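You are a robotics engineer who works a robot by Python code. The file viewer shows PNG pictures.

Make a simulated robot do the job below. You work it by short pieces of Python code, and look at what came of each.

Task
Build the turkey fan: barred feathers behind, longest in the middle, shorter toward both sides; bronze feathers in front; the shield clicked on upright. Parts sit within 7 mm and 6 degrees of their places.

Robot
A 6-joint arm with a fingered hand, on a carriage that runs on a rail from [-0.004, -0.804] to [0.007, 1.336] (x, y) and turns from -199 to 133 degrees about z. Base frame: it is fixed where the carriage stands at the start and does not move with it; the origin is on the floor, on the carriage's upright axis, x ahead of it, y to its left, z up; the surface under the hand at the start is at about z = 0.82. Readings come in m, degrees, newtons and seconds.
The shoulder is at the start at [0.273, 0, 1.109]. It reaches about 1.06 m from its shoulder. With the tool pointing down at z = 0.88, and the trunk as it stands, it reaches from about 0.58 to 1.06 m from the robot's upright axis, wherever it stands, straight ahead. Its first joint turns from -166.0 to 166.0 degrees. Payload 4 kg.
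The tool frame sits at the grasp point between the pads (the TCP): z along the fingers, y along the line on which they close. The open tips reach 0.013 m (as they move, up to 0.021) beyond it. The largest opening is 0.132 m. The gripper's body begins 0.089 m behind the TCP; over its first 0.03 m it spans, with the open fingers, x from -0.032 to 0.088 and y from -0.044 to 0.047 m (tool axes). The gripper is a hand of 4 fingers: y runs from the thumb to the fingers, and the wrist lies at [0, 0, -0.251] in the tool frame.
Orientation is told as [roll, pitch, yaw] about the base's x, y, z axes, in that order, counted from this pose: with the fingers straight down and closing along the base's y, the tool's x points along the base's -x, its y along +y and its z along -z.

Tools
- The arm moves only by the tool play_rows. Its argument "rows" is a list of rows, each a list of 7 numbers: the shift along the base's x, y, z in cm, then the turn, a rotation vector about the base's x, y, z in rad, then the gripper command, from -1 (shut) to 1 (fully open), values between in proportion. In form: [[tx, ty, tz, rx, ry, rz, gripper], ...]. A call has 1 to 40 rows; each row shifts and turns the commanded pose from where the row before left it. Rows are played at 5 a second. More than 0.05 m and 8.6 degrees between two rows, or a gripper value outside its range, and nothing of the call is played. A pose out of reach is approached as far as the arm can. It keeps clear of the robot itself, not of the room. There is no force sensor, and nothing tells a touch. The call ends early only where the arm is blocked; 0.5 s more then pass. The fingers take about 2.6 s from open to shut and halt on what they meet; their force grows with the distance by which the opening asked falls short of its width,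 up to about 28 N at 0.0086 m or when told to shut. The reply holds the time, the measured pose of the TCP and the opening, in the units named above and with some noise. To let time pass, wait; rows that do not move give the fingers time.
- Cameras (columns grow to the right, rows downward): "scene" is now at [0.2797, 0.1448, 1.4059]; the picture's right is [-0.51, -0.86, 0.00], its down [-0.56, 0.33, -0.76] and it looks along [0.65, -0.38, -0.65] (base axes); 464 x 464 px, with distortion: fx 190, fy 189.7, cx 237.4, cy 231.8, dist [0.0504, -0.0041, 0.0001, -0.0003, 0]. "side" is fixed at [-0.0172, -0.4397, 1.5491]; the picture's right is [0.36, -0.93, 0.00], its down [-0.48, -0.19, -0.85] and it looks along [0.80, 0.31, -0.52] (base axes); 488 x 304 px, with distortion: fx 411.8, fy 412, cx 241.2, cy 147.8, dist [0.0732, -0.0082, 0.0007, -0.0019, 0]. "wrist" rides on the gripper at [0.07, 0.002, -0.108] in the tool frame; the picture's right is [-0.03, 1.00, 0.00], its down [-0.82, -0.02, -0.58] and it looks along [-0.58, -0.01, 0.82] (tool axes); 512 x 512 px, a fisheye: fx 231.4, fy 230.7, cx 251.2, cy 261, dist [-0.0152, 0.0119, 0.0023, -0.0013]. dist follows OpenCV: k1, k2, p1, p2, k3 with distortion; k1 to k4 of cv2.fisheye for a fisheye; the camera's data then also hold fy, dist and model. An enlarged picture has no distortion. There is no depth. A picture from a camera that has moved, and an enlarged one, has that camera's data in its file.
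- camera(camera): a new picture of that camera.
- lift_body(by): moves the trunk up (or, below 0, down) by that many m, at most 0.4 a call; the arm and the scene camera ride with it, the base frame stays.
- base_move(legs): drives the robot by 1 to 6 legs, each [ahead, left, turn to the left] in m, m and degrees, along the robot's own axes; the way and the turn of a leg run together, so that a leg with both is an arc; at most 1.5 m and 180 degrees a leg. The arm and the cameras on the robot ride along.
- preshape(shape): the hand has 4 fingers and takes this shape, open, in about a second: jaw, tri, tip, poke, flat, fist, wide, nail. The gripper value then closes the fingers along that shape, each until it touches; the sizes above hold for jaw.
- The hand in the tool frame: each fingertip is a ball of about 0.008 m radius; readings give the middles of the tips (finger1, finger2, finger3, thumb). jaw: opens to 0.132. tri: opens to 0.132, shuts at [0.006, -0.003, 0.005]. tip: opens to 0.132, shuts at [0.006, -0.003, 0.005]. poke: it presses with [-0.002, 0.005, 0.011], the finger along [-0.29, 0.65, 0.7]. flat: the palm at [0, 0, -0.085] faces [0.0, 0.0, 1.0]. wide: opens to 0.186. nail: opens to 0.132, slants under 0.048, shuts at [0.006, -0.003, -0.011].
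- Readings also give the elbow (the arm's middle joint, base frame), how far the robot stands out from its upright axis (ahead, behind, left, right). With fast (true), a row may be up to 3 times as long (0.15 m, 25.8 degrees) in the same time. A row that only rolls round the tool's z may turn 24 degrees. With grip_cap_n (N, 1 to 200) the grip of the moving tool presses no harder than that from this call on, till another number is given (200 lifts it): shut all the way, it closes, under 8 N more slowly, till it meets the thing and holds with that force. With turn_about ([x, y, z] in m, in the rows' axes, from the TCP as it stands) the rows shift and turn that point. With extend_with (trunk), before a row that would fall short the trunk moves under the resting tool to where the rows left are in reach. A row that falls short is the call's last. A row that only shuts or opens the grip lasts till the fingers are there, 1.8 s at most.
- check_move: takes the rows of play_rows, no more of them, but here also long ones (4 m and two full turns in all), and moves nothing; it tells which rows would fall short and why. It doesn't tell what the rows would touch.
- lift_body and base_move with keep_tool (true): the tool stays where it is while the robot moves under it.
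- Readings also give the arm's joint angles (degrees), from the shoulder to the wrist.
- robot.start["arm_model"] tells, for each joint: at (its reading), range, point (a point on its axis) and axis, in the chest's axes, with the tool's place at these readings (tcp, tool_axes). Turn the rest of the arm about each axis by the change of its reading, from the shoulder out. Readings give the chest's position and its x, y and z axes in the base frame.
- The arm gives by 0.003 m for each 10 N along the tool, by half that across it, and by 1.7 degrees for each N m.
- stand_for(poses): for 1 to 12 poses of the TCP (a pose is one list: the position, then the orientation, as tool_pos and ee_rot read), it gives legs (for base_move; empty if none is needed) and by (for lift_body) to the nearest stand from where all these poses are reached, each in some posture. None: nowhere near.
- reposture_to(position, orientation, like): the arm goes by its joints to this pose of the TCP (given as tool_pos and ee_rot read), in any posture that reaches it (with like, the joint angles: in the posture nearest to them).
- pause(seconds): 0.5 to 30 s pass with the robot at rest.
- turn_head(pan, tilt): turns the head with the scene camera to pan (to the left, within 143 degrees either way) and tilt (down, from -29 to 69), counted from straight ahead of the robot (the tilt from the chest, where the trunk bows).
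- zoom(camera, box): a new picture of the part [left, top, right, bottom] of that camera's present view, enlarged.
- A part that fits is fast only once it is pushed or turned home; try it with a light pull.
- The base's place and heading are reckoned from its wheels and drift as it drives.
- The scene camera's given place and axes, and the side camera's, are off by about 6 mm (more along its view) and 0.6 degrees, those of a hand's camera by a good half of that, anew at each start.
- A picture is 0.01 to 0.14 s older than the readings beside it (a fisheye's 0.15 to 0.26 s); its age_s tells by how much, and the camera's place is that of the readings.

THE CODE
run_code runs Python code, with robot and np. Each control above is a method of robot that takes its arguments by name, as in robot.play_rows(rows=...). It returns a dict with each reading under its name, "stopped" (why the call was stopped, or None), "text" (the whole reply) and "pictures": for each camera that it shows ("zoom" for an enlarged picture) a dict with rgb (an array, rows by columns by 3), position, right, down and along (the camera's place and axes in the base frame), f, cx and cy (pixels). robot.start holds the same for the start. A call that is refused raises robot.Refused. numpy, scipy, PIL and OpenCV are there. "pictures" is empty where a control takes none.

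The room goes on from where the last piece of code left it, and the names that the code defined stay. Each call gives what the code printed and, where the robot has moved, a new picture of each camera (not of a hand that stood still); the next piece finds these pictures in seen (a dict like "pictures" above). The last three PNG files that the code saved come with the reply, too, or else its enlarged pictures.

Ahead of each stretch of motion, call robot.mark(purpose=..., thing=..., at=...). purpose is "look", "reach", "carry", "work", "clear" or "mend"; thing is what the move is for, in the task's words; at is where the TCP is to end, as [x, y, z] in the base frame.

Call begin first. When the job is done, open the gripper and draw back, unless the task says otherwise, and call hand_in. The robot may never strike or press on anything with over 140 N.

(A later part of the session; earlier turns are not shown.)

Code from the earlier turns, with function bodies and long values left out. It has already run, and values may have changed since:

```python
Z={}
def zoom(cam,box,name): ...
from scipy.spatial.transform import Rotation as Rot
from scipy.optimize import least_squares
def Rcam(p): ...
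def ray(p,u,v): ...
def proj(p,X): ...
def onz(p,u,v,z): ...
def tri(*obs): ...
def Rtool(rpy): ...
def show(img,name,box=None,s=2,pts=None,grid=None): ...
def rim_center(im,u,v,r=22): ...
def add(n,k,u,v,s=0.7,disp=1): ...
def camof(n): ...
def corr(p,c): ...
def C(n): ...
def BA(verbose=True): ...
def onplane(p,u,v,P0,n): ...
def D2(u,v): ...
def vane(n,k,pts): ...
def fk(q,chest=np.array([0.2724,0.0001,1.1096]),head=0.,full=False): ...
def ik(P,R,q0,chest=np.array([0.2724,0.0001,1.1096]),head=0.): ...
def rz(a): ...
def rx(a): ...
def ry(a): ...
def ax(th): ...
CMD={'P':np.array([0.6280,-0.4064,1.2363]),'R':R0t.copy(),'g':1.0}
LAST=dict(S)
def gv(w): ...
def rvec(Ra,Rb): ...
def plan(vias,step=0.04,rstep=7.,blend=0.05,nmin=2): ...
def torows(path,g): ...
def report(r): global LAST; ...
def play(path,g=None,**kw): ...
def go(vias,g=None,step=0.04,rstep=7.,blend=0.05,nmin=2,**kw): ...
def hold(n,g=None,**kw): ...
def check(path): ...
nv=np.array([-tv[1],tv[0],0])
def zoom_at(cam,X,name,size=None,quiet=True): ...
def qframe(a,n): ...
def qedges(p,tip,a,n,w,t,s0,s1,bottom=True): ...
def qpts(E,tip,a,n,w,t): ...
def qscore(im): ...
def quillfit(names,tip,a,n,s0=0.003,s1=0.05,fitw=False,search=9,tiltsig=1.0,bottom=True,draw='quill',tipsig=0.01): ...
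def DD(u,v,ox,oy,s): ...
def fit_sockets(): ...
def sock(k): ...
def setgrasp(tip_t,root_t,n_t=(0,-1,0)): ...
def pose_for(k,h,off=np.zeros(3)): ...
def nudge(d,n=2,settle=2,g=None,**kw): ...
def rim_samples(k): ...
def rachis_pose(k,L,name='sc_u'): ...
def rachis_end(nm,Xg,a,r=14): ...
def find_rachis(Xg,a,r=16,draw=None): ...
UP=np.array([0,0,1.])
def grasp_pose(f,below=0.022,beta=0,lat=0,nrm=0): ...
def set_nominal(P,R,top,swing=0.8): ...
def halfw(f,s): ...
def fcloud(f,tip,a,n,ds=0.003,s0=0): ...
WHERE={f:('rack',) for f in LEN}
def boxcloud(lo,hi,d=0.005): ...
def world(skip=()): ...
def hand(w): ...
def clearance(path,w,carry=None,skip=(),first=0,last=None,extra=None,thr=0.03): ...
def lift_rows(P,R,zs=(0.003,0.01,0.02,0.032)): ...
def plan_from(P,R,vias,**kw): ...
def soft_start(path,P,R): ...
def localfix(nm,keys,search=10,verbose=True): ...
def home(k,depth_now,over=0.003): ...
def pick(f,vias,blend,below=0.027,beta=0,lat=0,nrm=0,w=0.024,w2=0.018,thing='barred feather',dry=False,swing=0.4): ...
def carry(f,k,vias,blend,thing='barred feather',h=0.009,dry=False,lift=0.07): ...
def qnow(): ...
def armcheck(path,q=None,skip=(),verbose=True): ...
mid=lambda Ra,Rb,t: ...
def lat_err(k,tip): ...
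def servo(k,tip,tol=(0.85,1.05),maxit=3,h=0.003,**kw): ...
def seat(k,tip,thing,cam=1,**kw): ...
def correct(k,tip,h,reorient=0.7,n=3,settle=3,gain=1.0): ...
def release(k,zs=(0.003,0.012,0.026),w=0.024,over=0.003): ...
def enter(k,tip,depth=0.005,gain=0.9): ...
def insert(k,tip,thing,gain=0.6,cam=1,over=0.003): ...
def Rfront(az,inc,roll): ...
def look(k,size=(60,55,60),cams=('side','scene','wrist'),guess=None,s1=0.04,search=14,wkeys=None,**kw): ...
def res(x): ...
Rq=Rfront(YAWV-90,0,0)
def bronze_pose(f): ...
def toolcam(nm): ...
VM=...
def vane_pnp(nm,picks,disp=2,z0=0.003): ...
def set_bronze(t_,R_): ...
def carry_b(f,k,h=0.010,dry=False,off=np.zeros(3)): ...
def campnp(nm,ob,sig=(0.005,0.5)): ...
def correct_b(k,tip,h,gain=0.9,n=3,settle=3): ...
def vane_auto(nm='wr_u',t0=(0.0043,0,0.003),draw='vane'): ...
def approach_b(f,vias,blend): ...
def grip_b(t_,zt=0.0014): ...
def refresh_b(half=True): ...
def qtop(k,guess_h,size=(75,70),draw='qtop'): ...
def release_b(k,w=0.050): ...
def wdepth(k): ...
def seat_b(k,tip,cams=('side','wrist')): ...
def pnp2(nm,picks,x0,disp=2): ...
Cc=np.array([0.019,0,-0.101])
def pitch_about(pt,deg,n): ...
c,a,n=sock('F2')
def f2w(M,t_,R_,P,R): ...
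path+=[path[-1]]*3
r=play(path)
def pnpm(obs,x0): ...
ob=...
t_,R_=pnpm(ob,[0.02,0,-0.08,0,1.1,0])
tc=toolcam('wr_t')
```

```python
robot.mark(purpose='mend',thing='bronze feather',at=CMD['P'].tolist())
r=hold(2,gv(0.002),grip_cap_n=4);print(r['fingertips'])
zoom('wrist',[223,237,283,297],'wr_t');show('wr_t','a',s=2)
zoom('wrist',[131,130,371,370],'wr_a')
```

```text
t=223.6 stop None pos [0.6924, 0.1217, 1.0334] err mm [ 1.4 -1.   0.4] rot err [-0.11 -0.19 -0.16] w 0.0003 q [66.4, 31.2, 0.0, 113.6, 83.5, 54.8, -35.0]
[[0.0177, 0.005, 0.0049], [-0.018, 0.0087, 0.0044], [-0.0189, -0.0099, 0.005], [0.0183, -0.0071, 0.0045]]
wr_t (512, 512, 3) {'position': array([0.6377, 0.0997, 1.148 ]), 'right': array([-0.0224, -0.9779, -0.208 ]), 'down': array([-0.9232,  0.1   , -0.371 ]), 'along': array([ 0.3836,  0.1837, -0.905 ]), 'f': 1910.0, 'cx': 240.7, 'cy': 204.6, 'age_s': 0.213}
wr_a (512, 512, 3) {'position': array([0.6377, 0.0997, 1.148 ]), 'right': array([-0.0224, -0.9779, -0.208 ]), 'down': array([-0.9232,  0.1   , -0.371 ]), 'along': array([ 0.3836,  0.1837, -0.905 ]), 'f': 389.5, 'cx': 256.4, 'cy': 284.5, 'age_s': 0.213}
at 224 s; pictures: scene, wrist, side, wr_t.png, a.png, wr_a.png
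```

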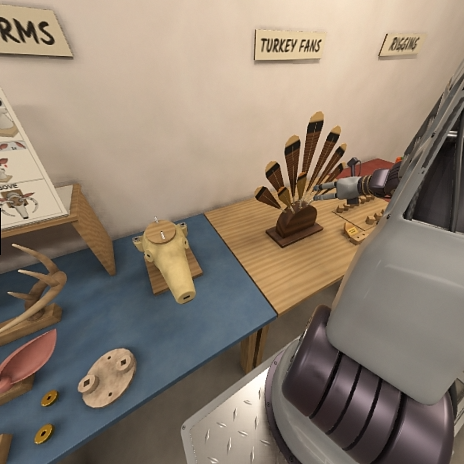

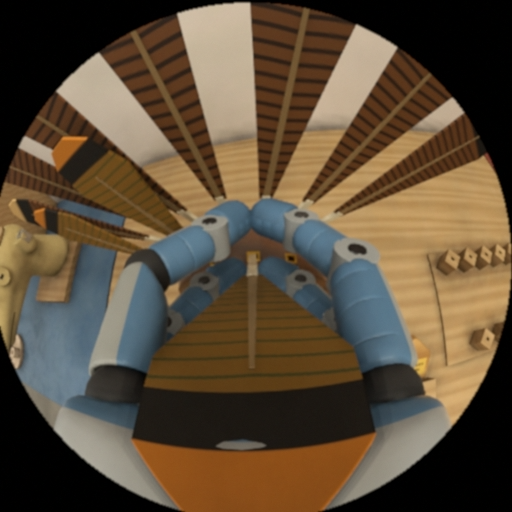

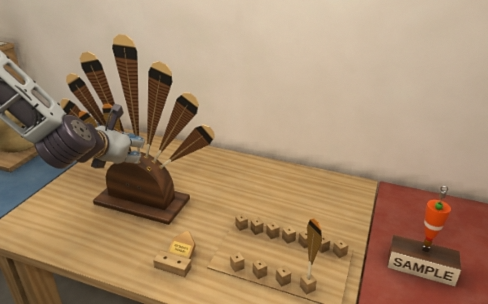

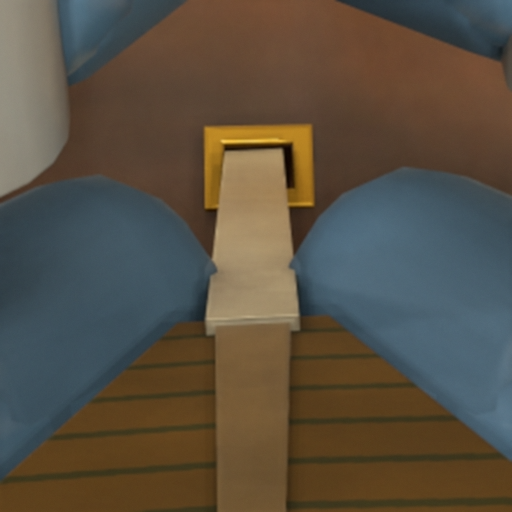

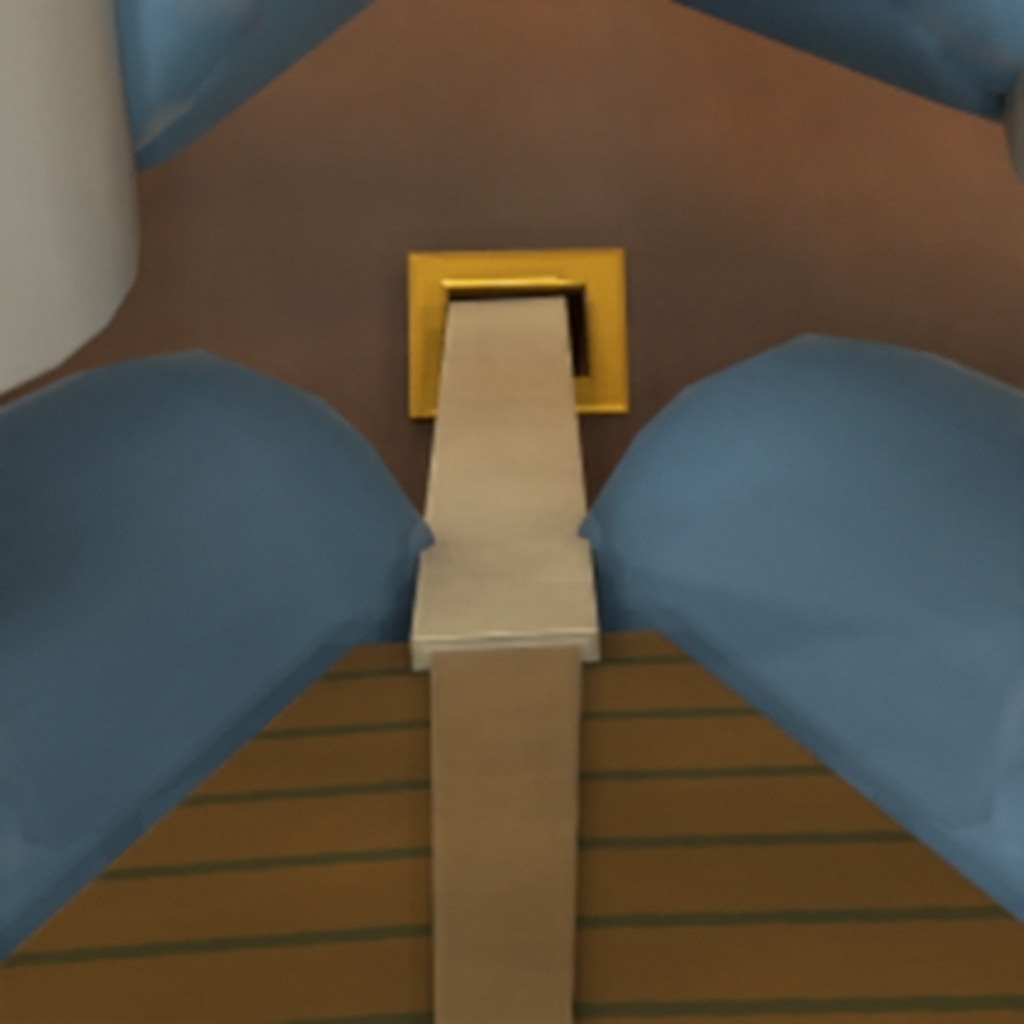

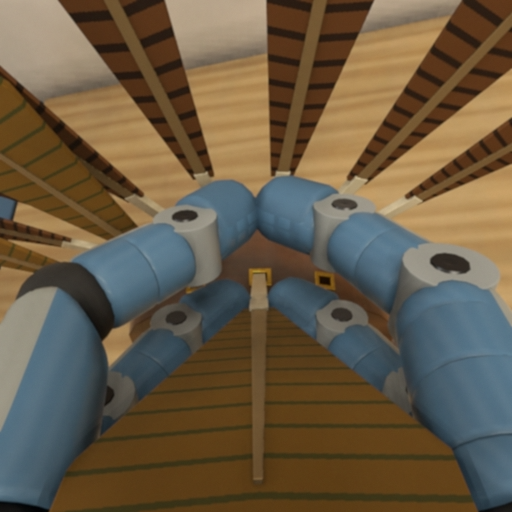

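```python
c,a,n=sock('F2');a,n,b=qframe(a,n)
t2=t_+[0,-0.0010,0];R2=Rot.from_rotvec(np.radians([1.6,64.8,-0.6])).as_matrix()
tipT=t_+R_@[-0.160,0,0.0013];pp=np.array([-0.0184,-0.0003,0.0047])
uT=(pp+[0,0,0]-tipT);S0=np.linalg.norm(uT);uT=R_[:,0].copy()
P,R=CMD['P'].copy(),CMD['R'].copy();piv=P+R@tipT;u=R@uT
print('pivot-c',(piv-c)*1000,'s',S0,'lean front',np.degrees(np.arctan2(u@n,u@a)),'side',np.degrees(np.arcsin(u@b)),'tool y . b',R[:,1]@b,R[:,1]@a,R[:,1]@n, 'feather y',(R@R_[:,1])@np.stack([a,n,b],1))
lam0=np.degrees(np.arctan2(u@n,u@a))
sgn=np.sign(np.cross(n,a)@b)
def rotb(deg): return Rot.from_rotvec(b*sgn*np.radians(deg)).as_matrix()   # + : towards upright / hand pitching down
print('check',(rotb(lam0)@u)@np.stack([a,n,b],1))
real=c-a*0.001-piv;print('real offset',real*1000)
W0=P+R@pp
def hingepose(lam,hand,depth,W0=W0,piv=piv,R=R,lam0=lam0):
    Ri=rotb(hand)@R;Q=rotb(lam0-lam);W=piv+Q@(W0-piv)-(Q@u)*depth
    return W-Ri@pp,Ri
sv=dict(CMD)
for lam,hd,dp in [(15,lam0-15,.002),(12,lam0-12,.003),(9,lam0-9,.004),(6,lam0-6,.005),(6,15,.005),(3,10,.008),(0,10,.01),(0,5,.01),(0,0,.01),(0,5,.033),(0,0,.033),(0,-4,.033)]:
    Pi,Ri=hingepose(lam,hd,dp);CMD['P'],CMD['R']=Pi+real,Ri
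    print(lam,round(hd),dp,end=' ');clearance([(Pi+real,Ri)],0.002,skip=('Q2',),thr=0.015)
CMD.update(sv)
```

```text
pivot-c [-0.4516  2.9872 -8.2395] s 0.06260613529857191 lean front 32.29209528846472 side -0.31407499529991906 tool y . b -0.9999941400184649 0.0019106426316435447 0.0028406642648019747 feather y [ 0.0112 -0.0279 -0.9995]
check [ 1.     -0.     -0.0055]
real offset [ 0.4525 -2.7964  7.2579]
15 17 0.002 rows 1 clearances mm {'hand-R2': (np.float64(14.5), 0), 'hand-R6': (np.float64(10.9), 0)}
12 20 0.003 rows 1 clearances mm {'hand-R2': (np.float64(10.7), 0), 'hand-R6': (np.float64(6.3), 0), 'hand-Q1': (np.float64(13.4), 0)}
9 23 0.004 rows 1 clearances mm {'hand-R2': (np.float64(7.0), 0), 'hand-R6': (np.float64(2.0), 0), 'hand-Q1': (np.float64(10.9), 0)}
6 26 0.005 rows 1 clearances mm {'hand-R2': (np.float64(3.1), 0), 'hand-R6': (np.float64(-2.1), 0), 'hand-Q1': (np.float64(10.1), 0)}
6 15 0.005 rows 1 clearances mm {'hand-R2': (np.float64(7.5), 0), 'hand-R6': (np.float64(2.2), 0), 'hand-Q1': (np.float64(12.8), 0)}
3 10 0.008 rows 1 clearances mm {'hand-R2': (np.float64(6.9), 0), 'hand-R6': (np.float64(1.3), 0), 'hand-Q1': (np.float64(13.1), 0)}
0 10 0.01 rows 1 clearances mm {'hand-R2': (np.float64(4.7), 0), 'hand-R6': (np.float64(-1.5), 0), 'hand-Q1': (np.float64(11.6), 0)}
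0 5 0.01 rows 1 clearances mm {'hand-R2': (np.float64(6.7), 0), 'hand-R6': (np.float64(1.0), 0), 'hand-Q1': (np.float64(13.5), 0)}
0 0 0.01 rows 1 clearances mm {'hand-R2': (np.float64(8.7), 0), 'hand-R6': (np.float64(3.5), 0)}
0 5 0.033 rows 1 clearances mm {'hand-R2': (np.float64(5.5), 0), 'hand-R6': (np.float64(0.9), 0), 'hand-Q1': (np.float64(10.1), 0)}
0 0 0.033 rows 1 clearances mm {'hand-R2': (np.float64(7.5), 0), 'hand-R6': (np.float64(3.6), 0), 'hand-Q1': (np.float64(11.8), 0)}
0 -4 0.033 rows 1 clearances mm {'hand-R2': (np.float64(9.3), 0), 'hand-R6': (np.float64(5.8), 0), 'hand-Q1': (np.float64(12.9), 0)}
at 224 s; pictures: none, as the robot has not moved
```

```python
w=np.array([.5,1,1.5,2,2,2,2,1.5,1,.5]);ss=np.cumsum(w)/w.sum()
path=[hingepose(lam0-(lam0-13)*s,(lam0-13)*s,0.0005*min(1,s*5)+0.0020*s) for s in ss];path+=[path[-1]]*3
armcheck(path,skip=('Q2',));rr=check(path)
assert rr['text'].startswith('every row')
robot.mark(purpose='mend',thing='bronze feather',at=path[-1][0].tolist())
r=play(path);print(r['fingertips'])
zoom('wrist',[223,237,283,297],'wr_t');show('wr_t','a',s=2)
zoom_at('scene',c+a*0.04+n*0.01,'sc_t',size=50);zoom_at('side',c+a*0.04+n*0.01,'sd_t',size=70)
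show('sc_t','b',s=2);show('sd_t','c',s=2)
```

```text
arm clearance (np.float64(0.082), np.str_('R6'), 12) wall 0.391 table 0.242 limit margin [ 98.  87.  34.  82.  61. 138.] max step [1. 0. 2. 4. 1. 5.]
every row is in reach
fingertips at the last pose, as now bent (base frame): [[0.734, 0.115, 1.044], [0.705, 0.116, 1.021], [0.705, 0.135, 1.025], [0.734, 0.127, 1.046]]
t=226.4 stop None pos [0.7149, 0.1212, 1.0368] err mm [-1.6 -0.9  1. ] rot err [-0.09 -0.1  -0.27] w 0.0 q [59.2, 30.3, 0.0, 102.3, 54.4, 48.2, -2.9]
[[0.0183, 0.0053, 0.0049], [-0.0179, 0.0078, 0.0056], [-0.0182, -0.0087, 0.0051], [0.0183, -0.0071, 0.0045]]
wr_t (512, 512, 3) {'position': array([0.7025, 0.0967, 1.1617]), 'right': array([-0.0287, -0.9787, -0.2035]), 'down': array([-0.9981,  0.0391, -0.0476]), 'along': array([ 0.0547,  0.2017, -0.9779]), 'f': 1910.0, 'cx': 240.7, 'cy': 204.6, 'age_s': 0.225}
at 226 s; pictures: scene, wrist, side, a.png, b.png, c.png
```

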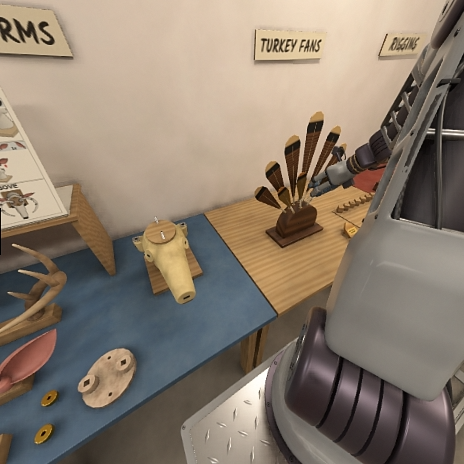

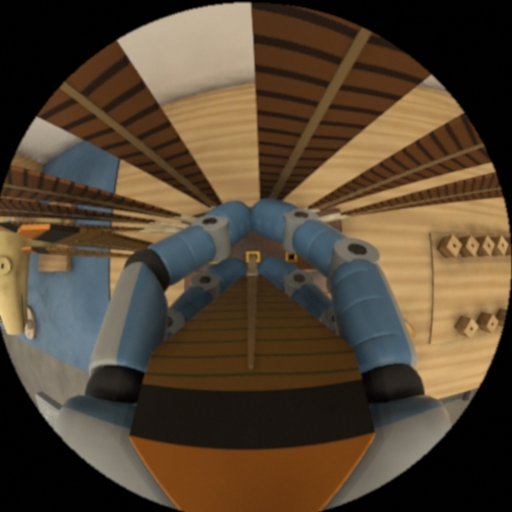

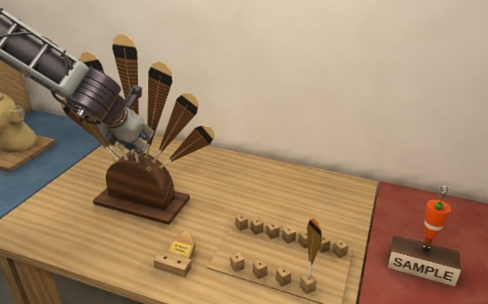

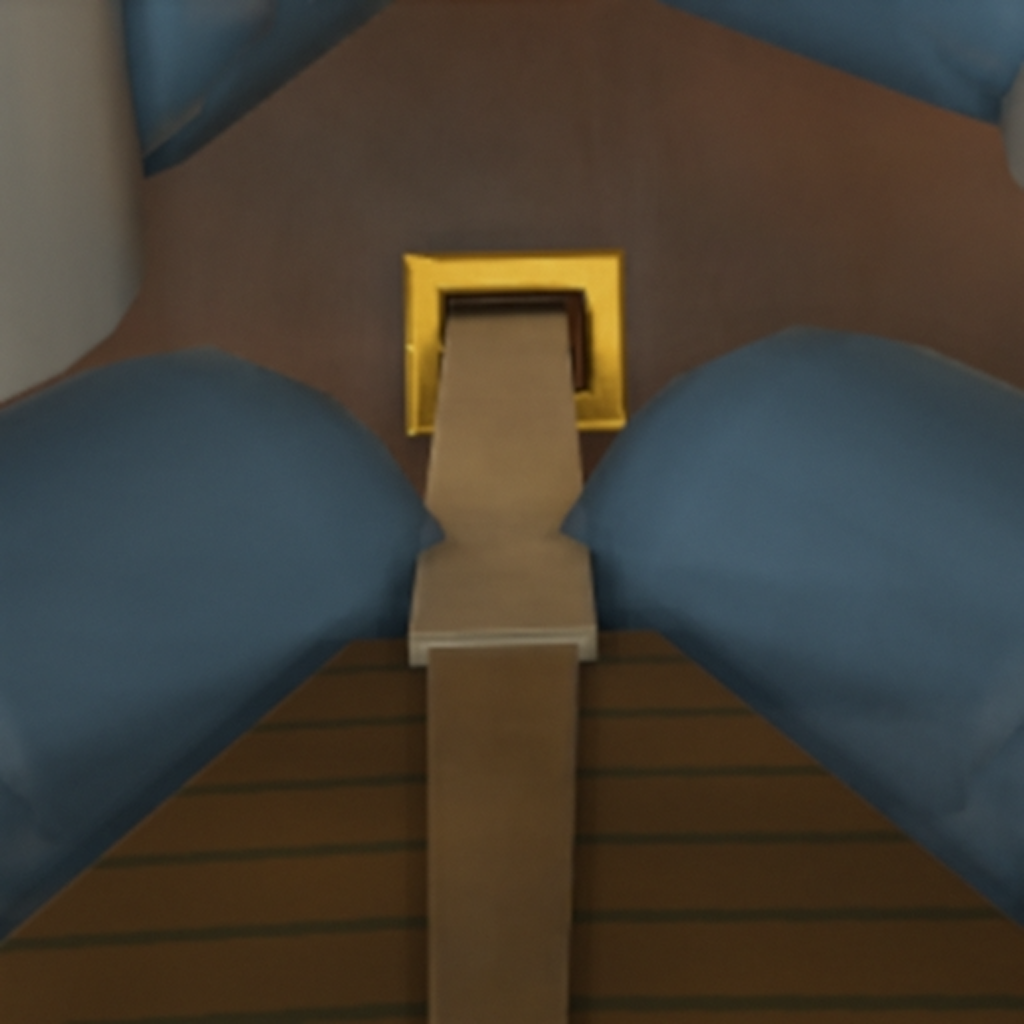

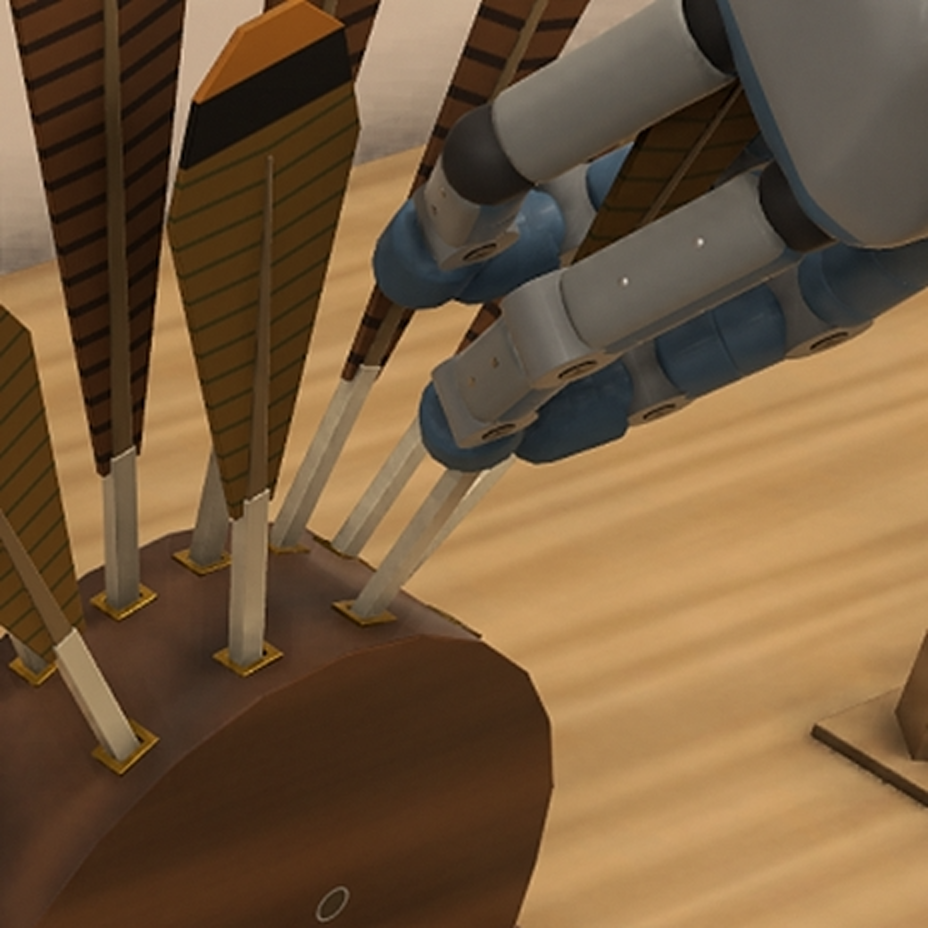

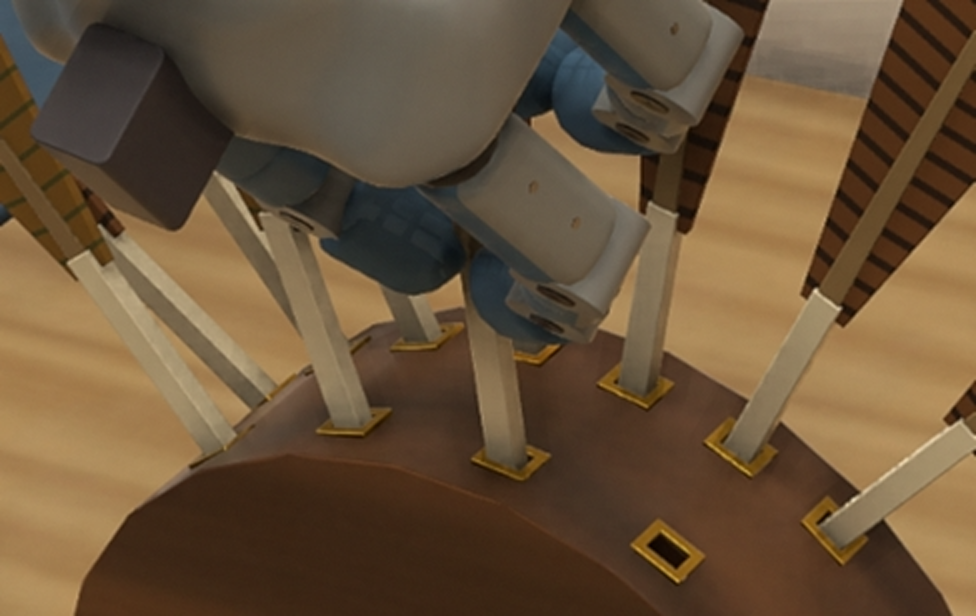

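```python
h0=lam0-13
sched=[(12.3,h0-.2,.0027),(11,h0-.8,.0031),(9.3,h0-2.3,.0036),(7.5,h0-4.5,.0043),(5.7,h0-7.3,.005),(4,h0-10.3,.0058),(2.5,h0-13.3,.0066),(1.2,h0-16,.0074),(0.2,h0-18,.008),(-0.5,h0-19,.0085)]
path=[hingepose(*x) for x in sched];path+=[path[-1]]*3
rr=check(path);assert rr['text'].startswith('every row')
robot.mark(purpose='mend',thing='bronze feather',at=path[-1][0].tolist())
r=play(path);print(r['fingertips'])
zoom('wrist',[131,130,371,370],'wr_a');show('wr_a','a',s=2)
zoom_at('scene',c+a*0.055+n*0.01,'sc_t',size=60);zoom_at('side',c+a*0.055+n*0.01,'sd_t',size=110)
show('sc_t','b',s=2);show('sd_t','c',s=2)
```

```text
every row is in reach
fingertips at the last pose, as now bent (base frame): [[0.739, 0.114, 1.047], [0.72, 0.118, 1.016], [0.719, 0.135, 1.02], [0.739, 0.127, 1.049]]
t=229.1 stop None pos [0.7245, 0.121, 1.0361] err mm [-0.4 -1.3  1.7] rot err [0.01 0.11 0.01] w 0.0 q [62.9, 32.3, 0.0, 110.6, 83.9, 52.7, -31.8]
[[0.0175, 0.0049, 0.0053], [-0.0177, 0.0091, 0.0057], [-0.0182, -0.0087, 0.0051], [0.0183, -0.0071, 0.0045]]
wr_a (512, 512, 3) {'position': array([0.6719, 0.0987, 1.1516]), 'right': array([-0.0219, -0.9775, -0.21  ]), 'down': array([-0.9284,  0.0979, -0.3585]), 'along': array([ 0.371 ,  0.1871, -0.9096]), 'f': 389.5, 'cx': 256.4, 'cy': 284.5, 'age_s': 0.236}
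at 229 s; pictures: scene, wrist, side, a.png, b.png, c.png
```

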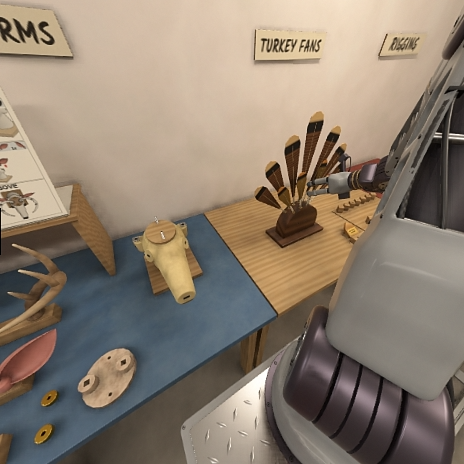

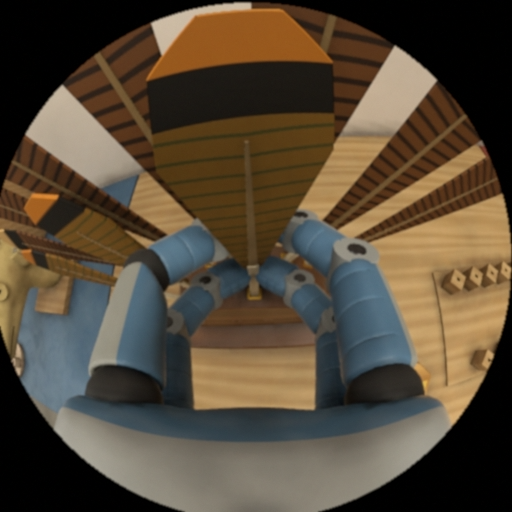

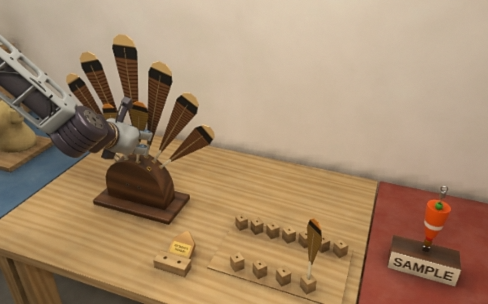

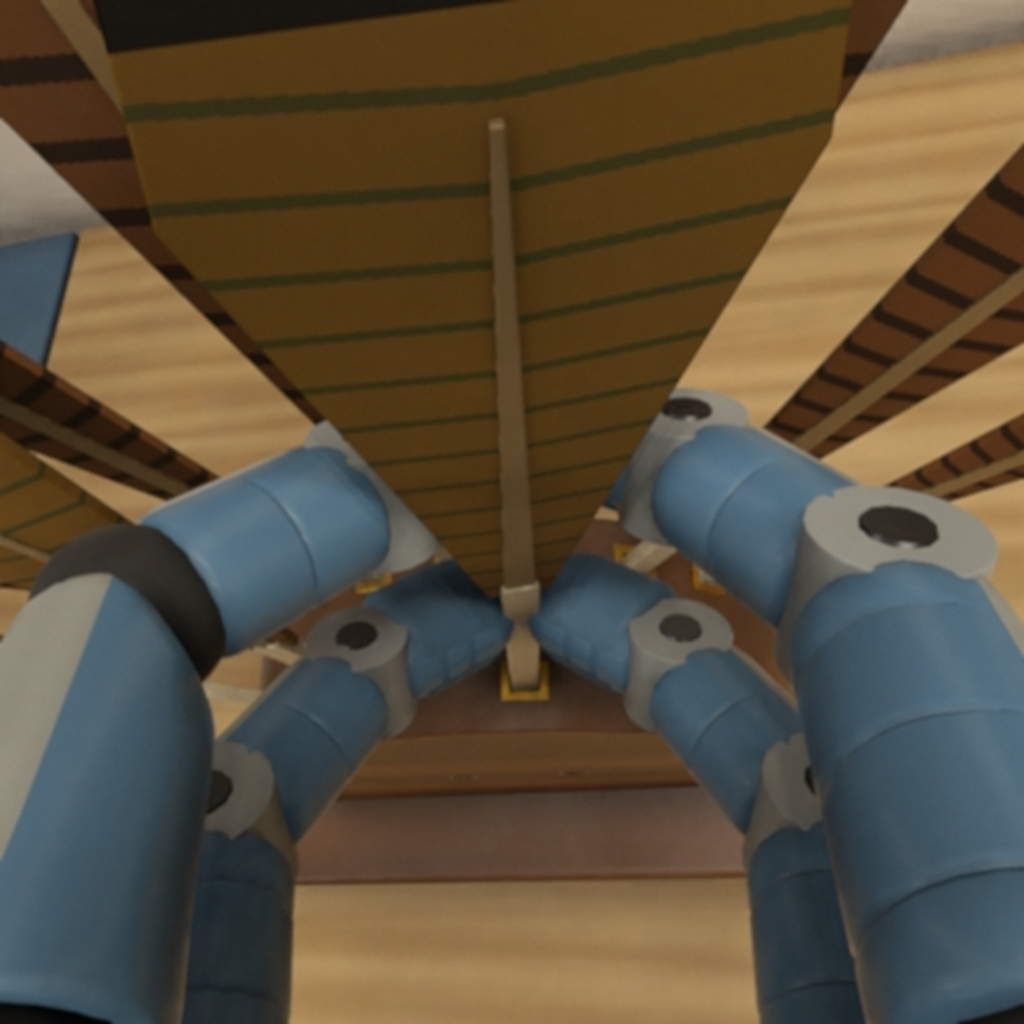

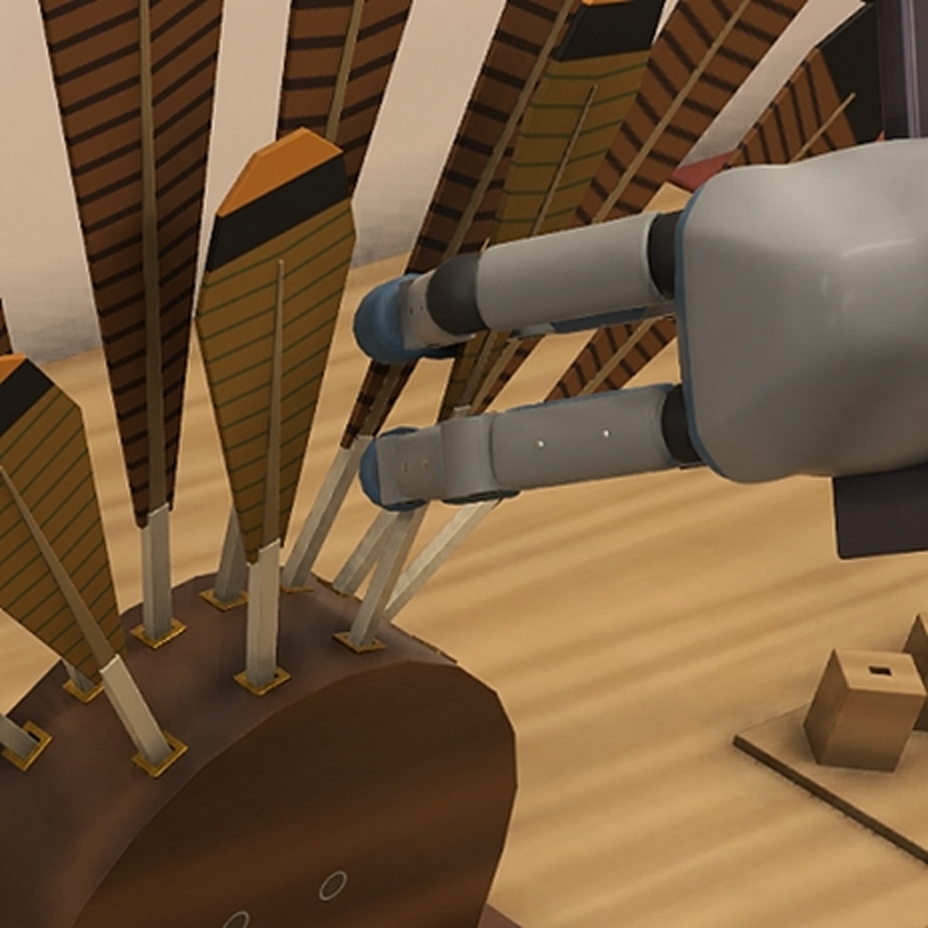

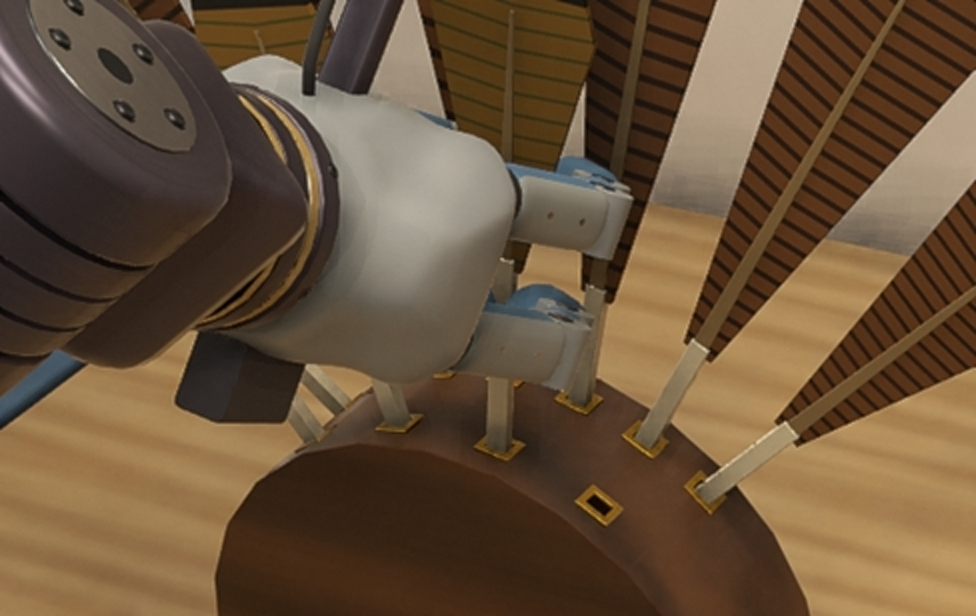

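```python
localfix('sc_t',['F0','F1','F2','B2','B1'],search=5);localfix('sd_t',['F1','F2','F3','B4','B5','B6'],search=5);print()
h=lambda u,v:((u+.5)/2-.5,(v+.5)/2-.5)
for nm,o1,o2 in[('rachis end',(594,87),(512,9)),('quill top',(464,408),(506,261))]:
    X,e=tri((C('sc_t'),*h(*o1)),(C('sd_t'),*h(*o2)));d=(X-c)*1000;print(nm,'height %.1f front %.1f side %.1f'%(d@a,d@n,d@b),e)
```

```text
sc_t rims 5 shift [0.26 0.54] score 19 | sd_t rims 6 shift [-0.23 -0.03] score 21 | 
rachis end height 147.7 front 1.7 side 0.2 [0.6437 0.6437]
quill top height 66.6 front 1.8 side -1.0 [0.3189 0.3189]
at 229 s; pictures: none, as the robot has not moved
```

```python
robot.mark(purpose='work',thing='bronze feather',at=(CMD['P']-a*0.024).tolist())
hs=home('F2',0.0118,over=0.0018)
zoom_at('scene',c+a*0.055+n*0.01,'sc_t',size=60);zoom_at('side',c+a*0.065+n*0.01,'sd_t',size=120)
show('sc_t','b',s=2);show('sd_t','c',s=2)
```

```text
t=231.4 stop None pos [0.7246, 0.1265, 1.0135] err mm [-0.3 -0.4  2.5] rot err [0.01 0.11 0.01] w 0.0 q [62.7, 34.3, 0.0, 111.8, 86.4, 52.3, -35.8]
[[0.0175, 0.0049, 0.0053], [-0.0177, 0.0091, 0.0057], [-0.0182, -0.0087, 0.0051], [0.0183, -0.0071, 0.0045]]
quill top over mouth (scene, side) mm [44.6 44.7] -> depth [33.4 33.3]
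at 231 s; pictures: scene, wrist, side, qtop.png, b.png, c.png
```

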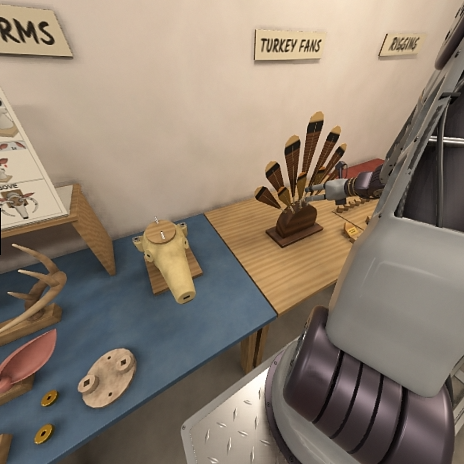

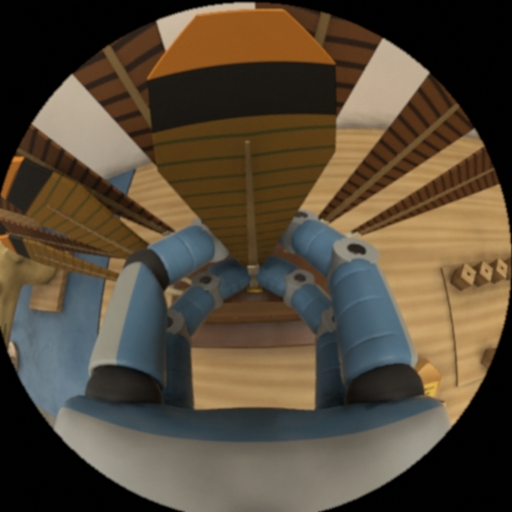

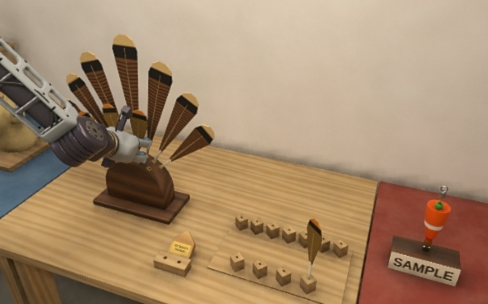

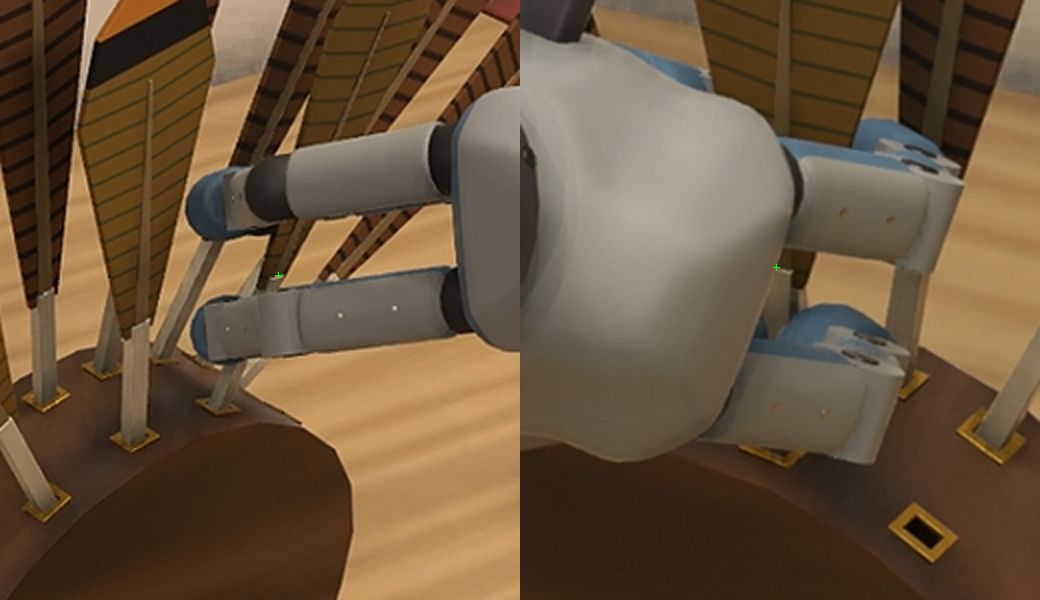

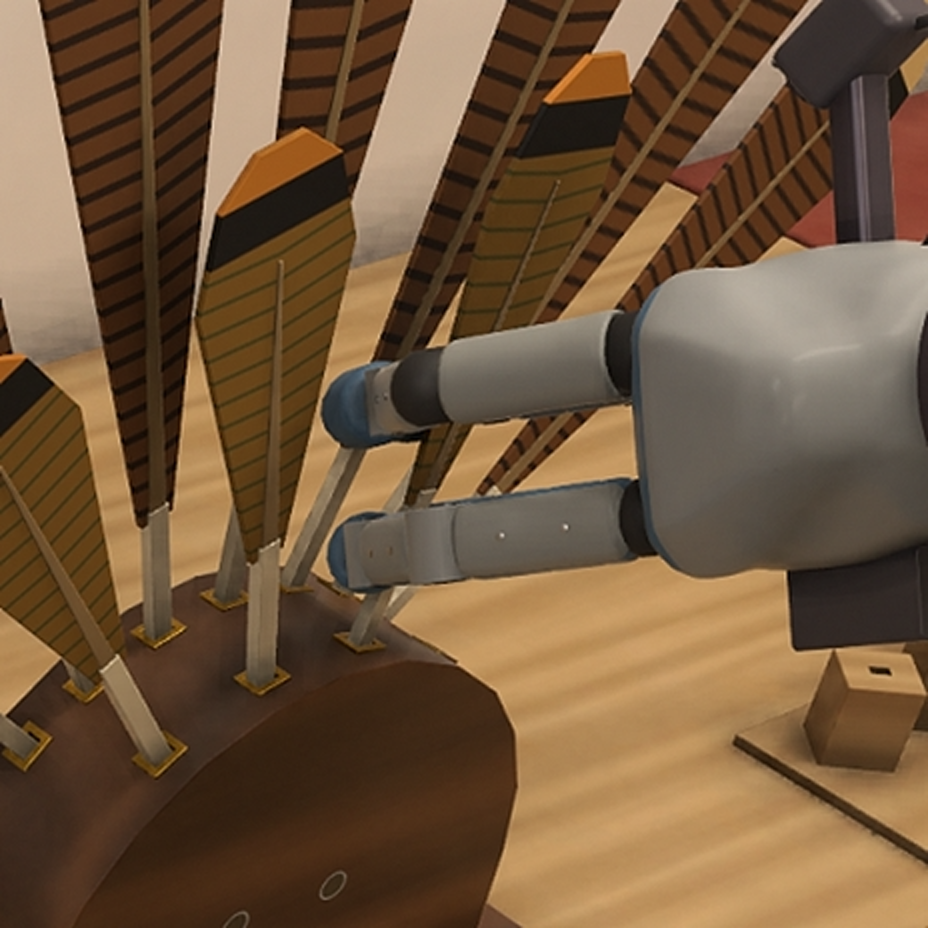

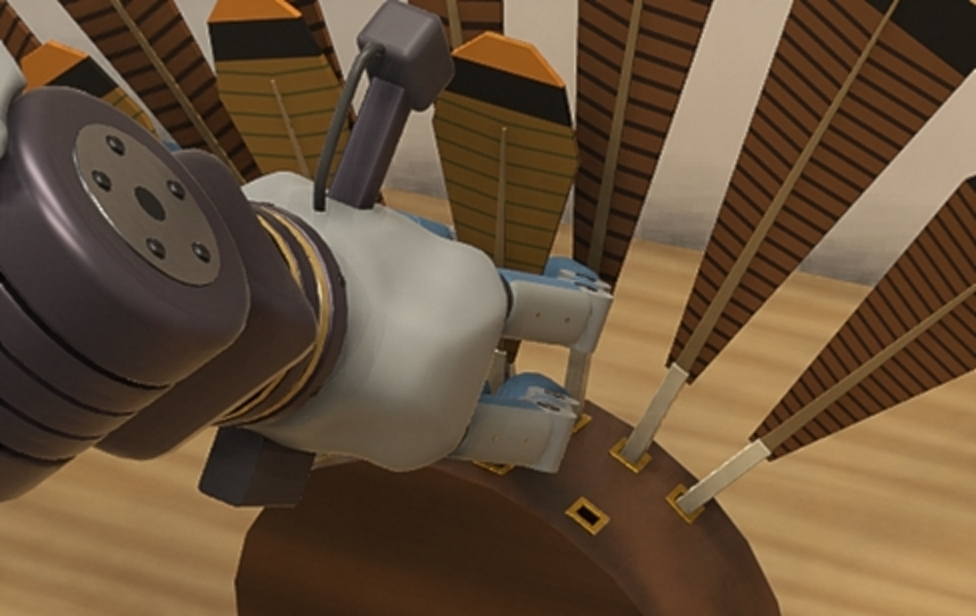

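```python
WHERE['Q2']=('F2',)
P,R=CMD['P'].copy(),CMD['R'].copy();real=np.array([0.0005,-0.002,0.0075])
sv=dict(CMD)
for w in(0.024,0.028,0.032):
    CMD['P']=P+real
    clearance([(P+real+n*x,R) for x in(0.0,0.005,0.015,0.03,0.045)],w,thr=0.015)
CMD.update(sv)
Pg,Rg=bronze_pose('Q3');print(Pg,Rg)
CMD['P']=P+n*0.045
path=plan([(CMD['P']+n*0.025+[0,-0.01,0.003],R),(np.array([0.61,-0.03,1.04]),mid(R,Rq,0.6)),(Pg+nv*0.078+UP*0.006,Rg),(Pg+nv*0.023-UP*0.004,Rg)],blend=[0.02,0.08,0.04])
clearance(path,0.054,thr=0.02);Q=armcheck(path);print(Q[-1].round())
CMD.update(sv)
```

```text
rows 5 clearances mm {'hand-R2': (np.float64(2.9), 0), 'hand-R6': (np.float64(3.3), 0), 'hand-R5': (np.float64(14.1), 0), 'hand-Q1': (np.float64(1.3), 0), 'hand-Q2': (np.float64(2.0), 3)}
rows 5 clearances mm {'hand-R2': (np.float64(2.8), 0), 'hand-R6': (np.float64(3.9), 0), 'hand-R5': (np.float64(12.8), 0), 'hand-Q1': (np.float64(-0.1), 0), 'hand-Q2': (np.float64(4.0), 3)}
rows 5 clearances mm {'hand-R2': (np.float64(2.9), 0), 'hand-R6': (np.float64(4.8), 0), 'hand-R5': (np.float64(11.4), 0), 'hand-Q1': (np.float64(-1.4), 0), 'hand-Q2': (np.float64(6.0), 3)}
[ 0.6015 -0.3497  0.9842] [[ 0.     -0.6468  0.7627]
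 [ 0.     -0.7627 -0.6468]
 [ 1.      0.      0.    ]]
rows 16 clearances mm {'hand-Q3': (np.float64(19.5), 15)}
arm clearance (np.float64(0.128), np.str_('holdQ1'), 15) wall 0.479 table 0.091 limit margin [ 81.  43.  31.  37.  52. 109.] max step [ 3.  5. 10.  7.  3.  5.]
[ 81.  75.  53. 126.  53. -50.]
at 231 s; pictures: none, as the robot has not moved
```

```python
P,R=CMD['P'].copy(),CMD['R'].copy()
robot.mark(purpose='clear',thing='bronze feather',at=(P+n*0.045).tolist())
r=play([(P,R)],gv(0.023))
r=play([(P+n*x-a*y,R) for x,y in((0.003,.001),(0.010,.003),(0.021,.005),(0.034,.005),(0.046,.003))],gv(0.023))
res_=approach_b('Q3',[(CMD['P']+n*0.025+[0,-0.01,0.003],R),(np.array([0.61,-0.03,1.04]),mid(R,Rq,0.6))],[0.02,0.08])
zoom_at('side',c+a*0.065+n*0.01,'sd_t',size=150);show('sd_t','c',s=2)
```

```text
t=232.8 stop None pos [0.7249, 0.127, 1.0134] err mm [-0.   0.1  2.4] rot err [ 0.09 -0.01 -0.13] w 0.0225 q [62.7, 34.3, 0.0, 111.8, 86.6, 52.5, -35.8]
t=234.3 stop None pos [0.6796, 0.1283, 1.0107] err mm [0.7 0.6 2.6] rot err [ 0.09 -0.01 -0.13] w 0.0228 q [67.3, 32.9, 0.0, 115.6, 84.6, 54.8, -39.0]
rows 22 clearances mm {'hand-Q3': (np.float64(8.1), 18)}
arm clearance (np.float64(0.117), np.str_('holdQ1'), 18) wall 0.480 table 0.091 limit margin [ 81.  41.  31.  37.  52. 109.] max step [ 3.  5. 10.  7.  3.  5.]
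every row is in reach
fingertips at the last pose, as now bent (base frame): [[0.588, -0.364, 0.999], [0.588, -0.364, 0.963], [0.614, -0.334, 0.963], [0.613, -0.335, 0.999]]
t=238.8 stop None pos [0.595, -0.3463, 0.9834] err mm [-2.  -0.3  3.2] rot err [0.39 0.11 0.2 ] w 0.0535 q [80.4, 77.2, 0.0, 47.4, 123.7, 50.8, -46.6]
wr_u (512, 512, 3) {'position': array([ 0.5116, -0.2786,  1.0523]), 'right': array([-0.6433, -0.765 , -0.0304]), 'down': array([-0.4297,  0.3936, -0.8127]), 'along': array([ 0.6337, -0.5097, -0.5819]), 'f': 441.3, 'cx': 246.4, 'cy': 245.1, 'age_s': 0.211}
vane in tool: shaft end mm [ 3.8 -0.4  7.5] rot deg [0.7 1.3 0. ] n 66 / 67 rms px 1.01
at 239 s; pictures: scene, wrist, side, wr_u.png, vane.png, c.png
```

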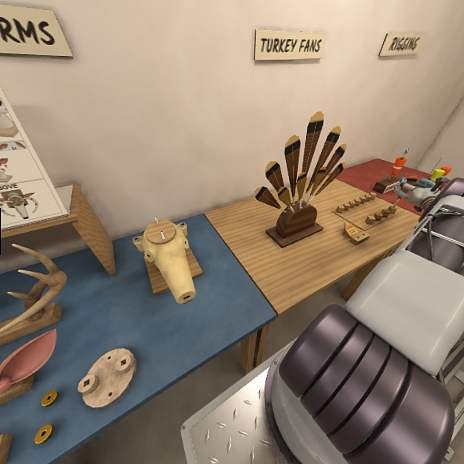

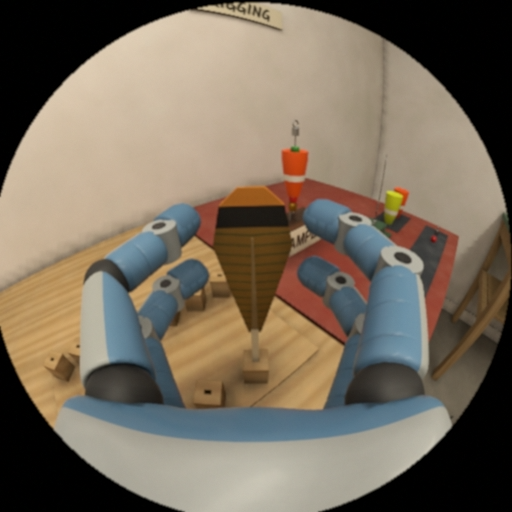

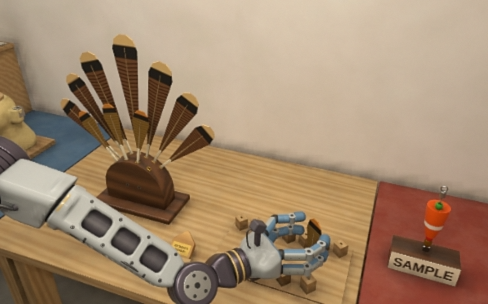

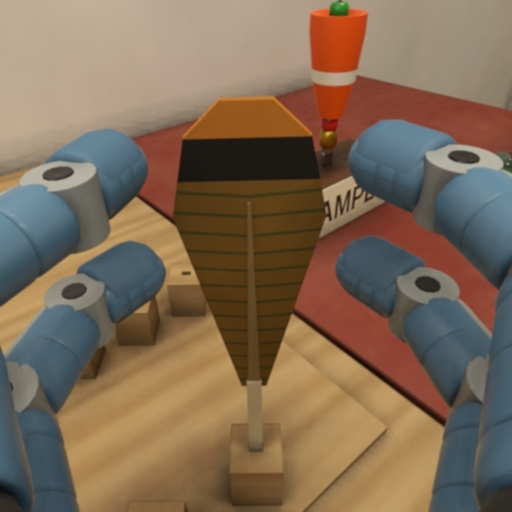

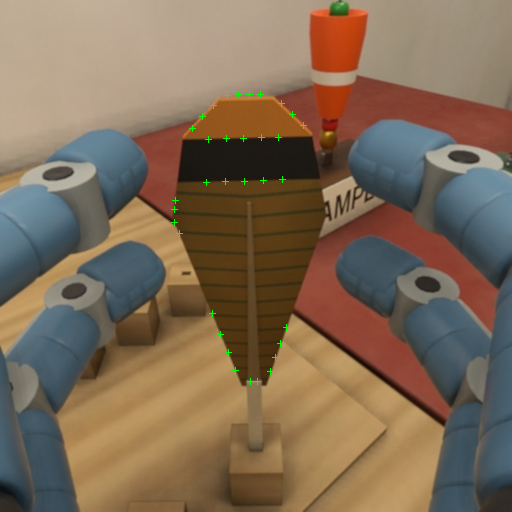

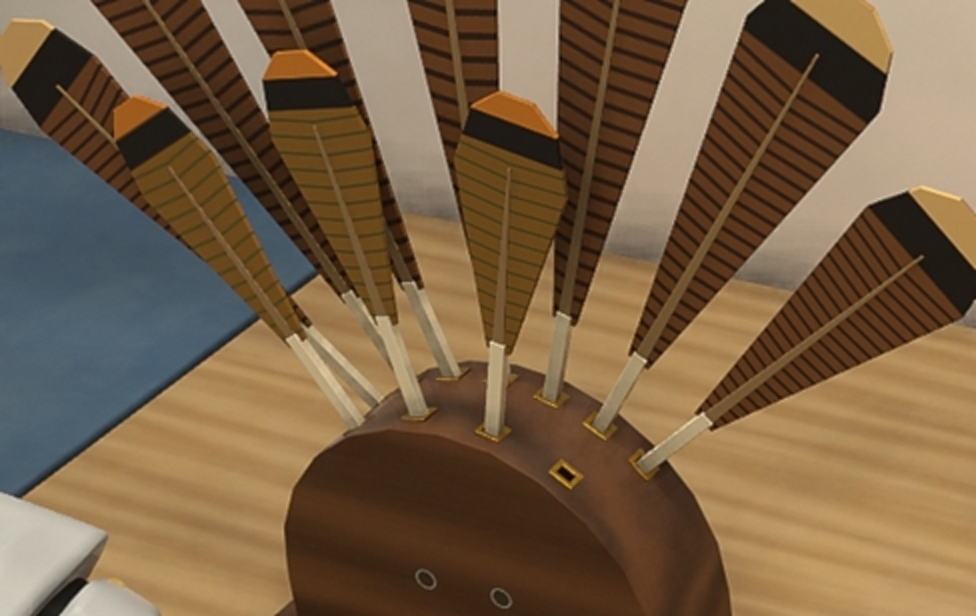

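```python
P,R=CMD['P'].copy(),CMD['R'].copy();d=R@(res_[0]-np.array([0.0046,-0.0004,0.0008]))
r=play([(P+d*s,R) for s in(.5,1,1,1)],gv(0.050))
zoom('wrist',[170,150,340,380],'wr_u');t_,R_=vane_auto(t0=(0.0043,0,0.002))
```

```text
t=239.7 stop None pos [0.5996, -0.3503, 0.9814] err mm [-2.5  0.   2. ] rot err [0.38 0.12 0.1 ] w 0.05 q [80.1, 78.4, 0.0, 44.8, 123.0, 49.8, -45.2]
wr_u (512, 512, 3) {'position': array([ 0.517 , -0.2833,  1.0513]), 'right': array([-0.6442, -0.7645, -0.0273]), 'down': array([-0.4309,  0.3921, -0.8128]), 'along': array([ 0.632 , -0.5118, -0.5819]), 'f': 441.3, 'cx': 246.4, 'cy': 245.1, 'age_s': 0.215}
vane in tool: shaft end mm [ 4.5 -0.8  0.5] rot deg [0.2 1.4 0. ] n 66 / 67 rms px 1.08
at 240 s; pictures: scene, wrist, side, wr_u.png, vane.png
```

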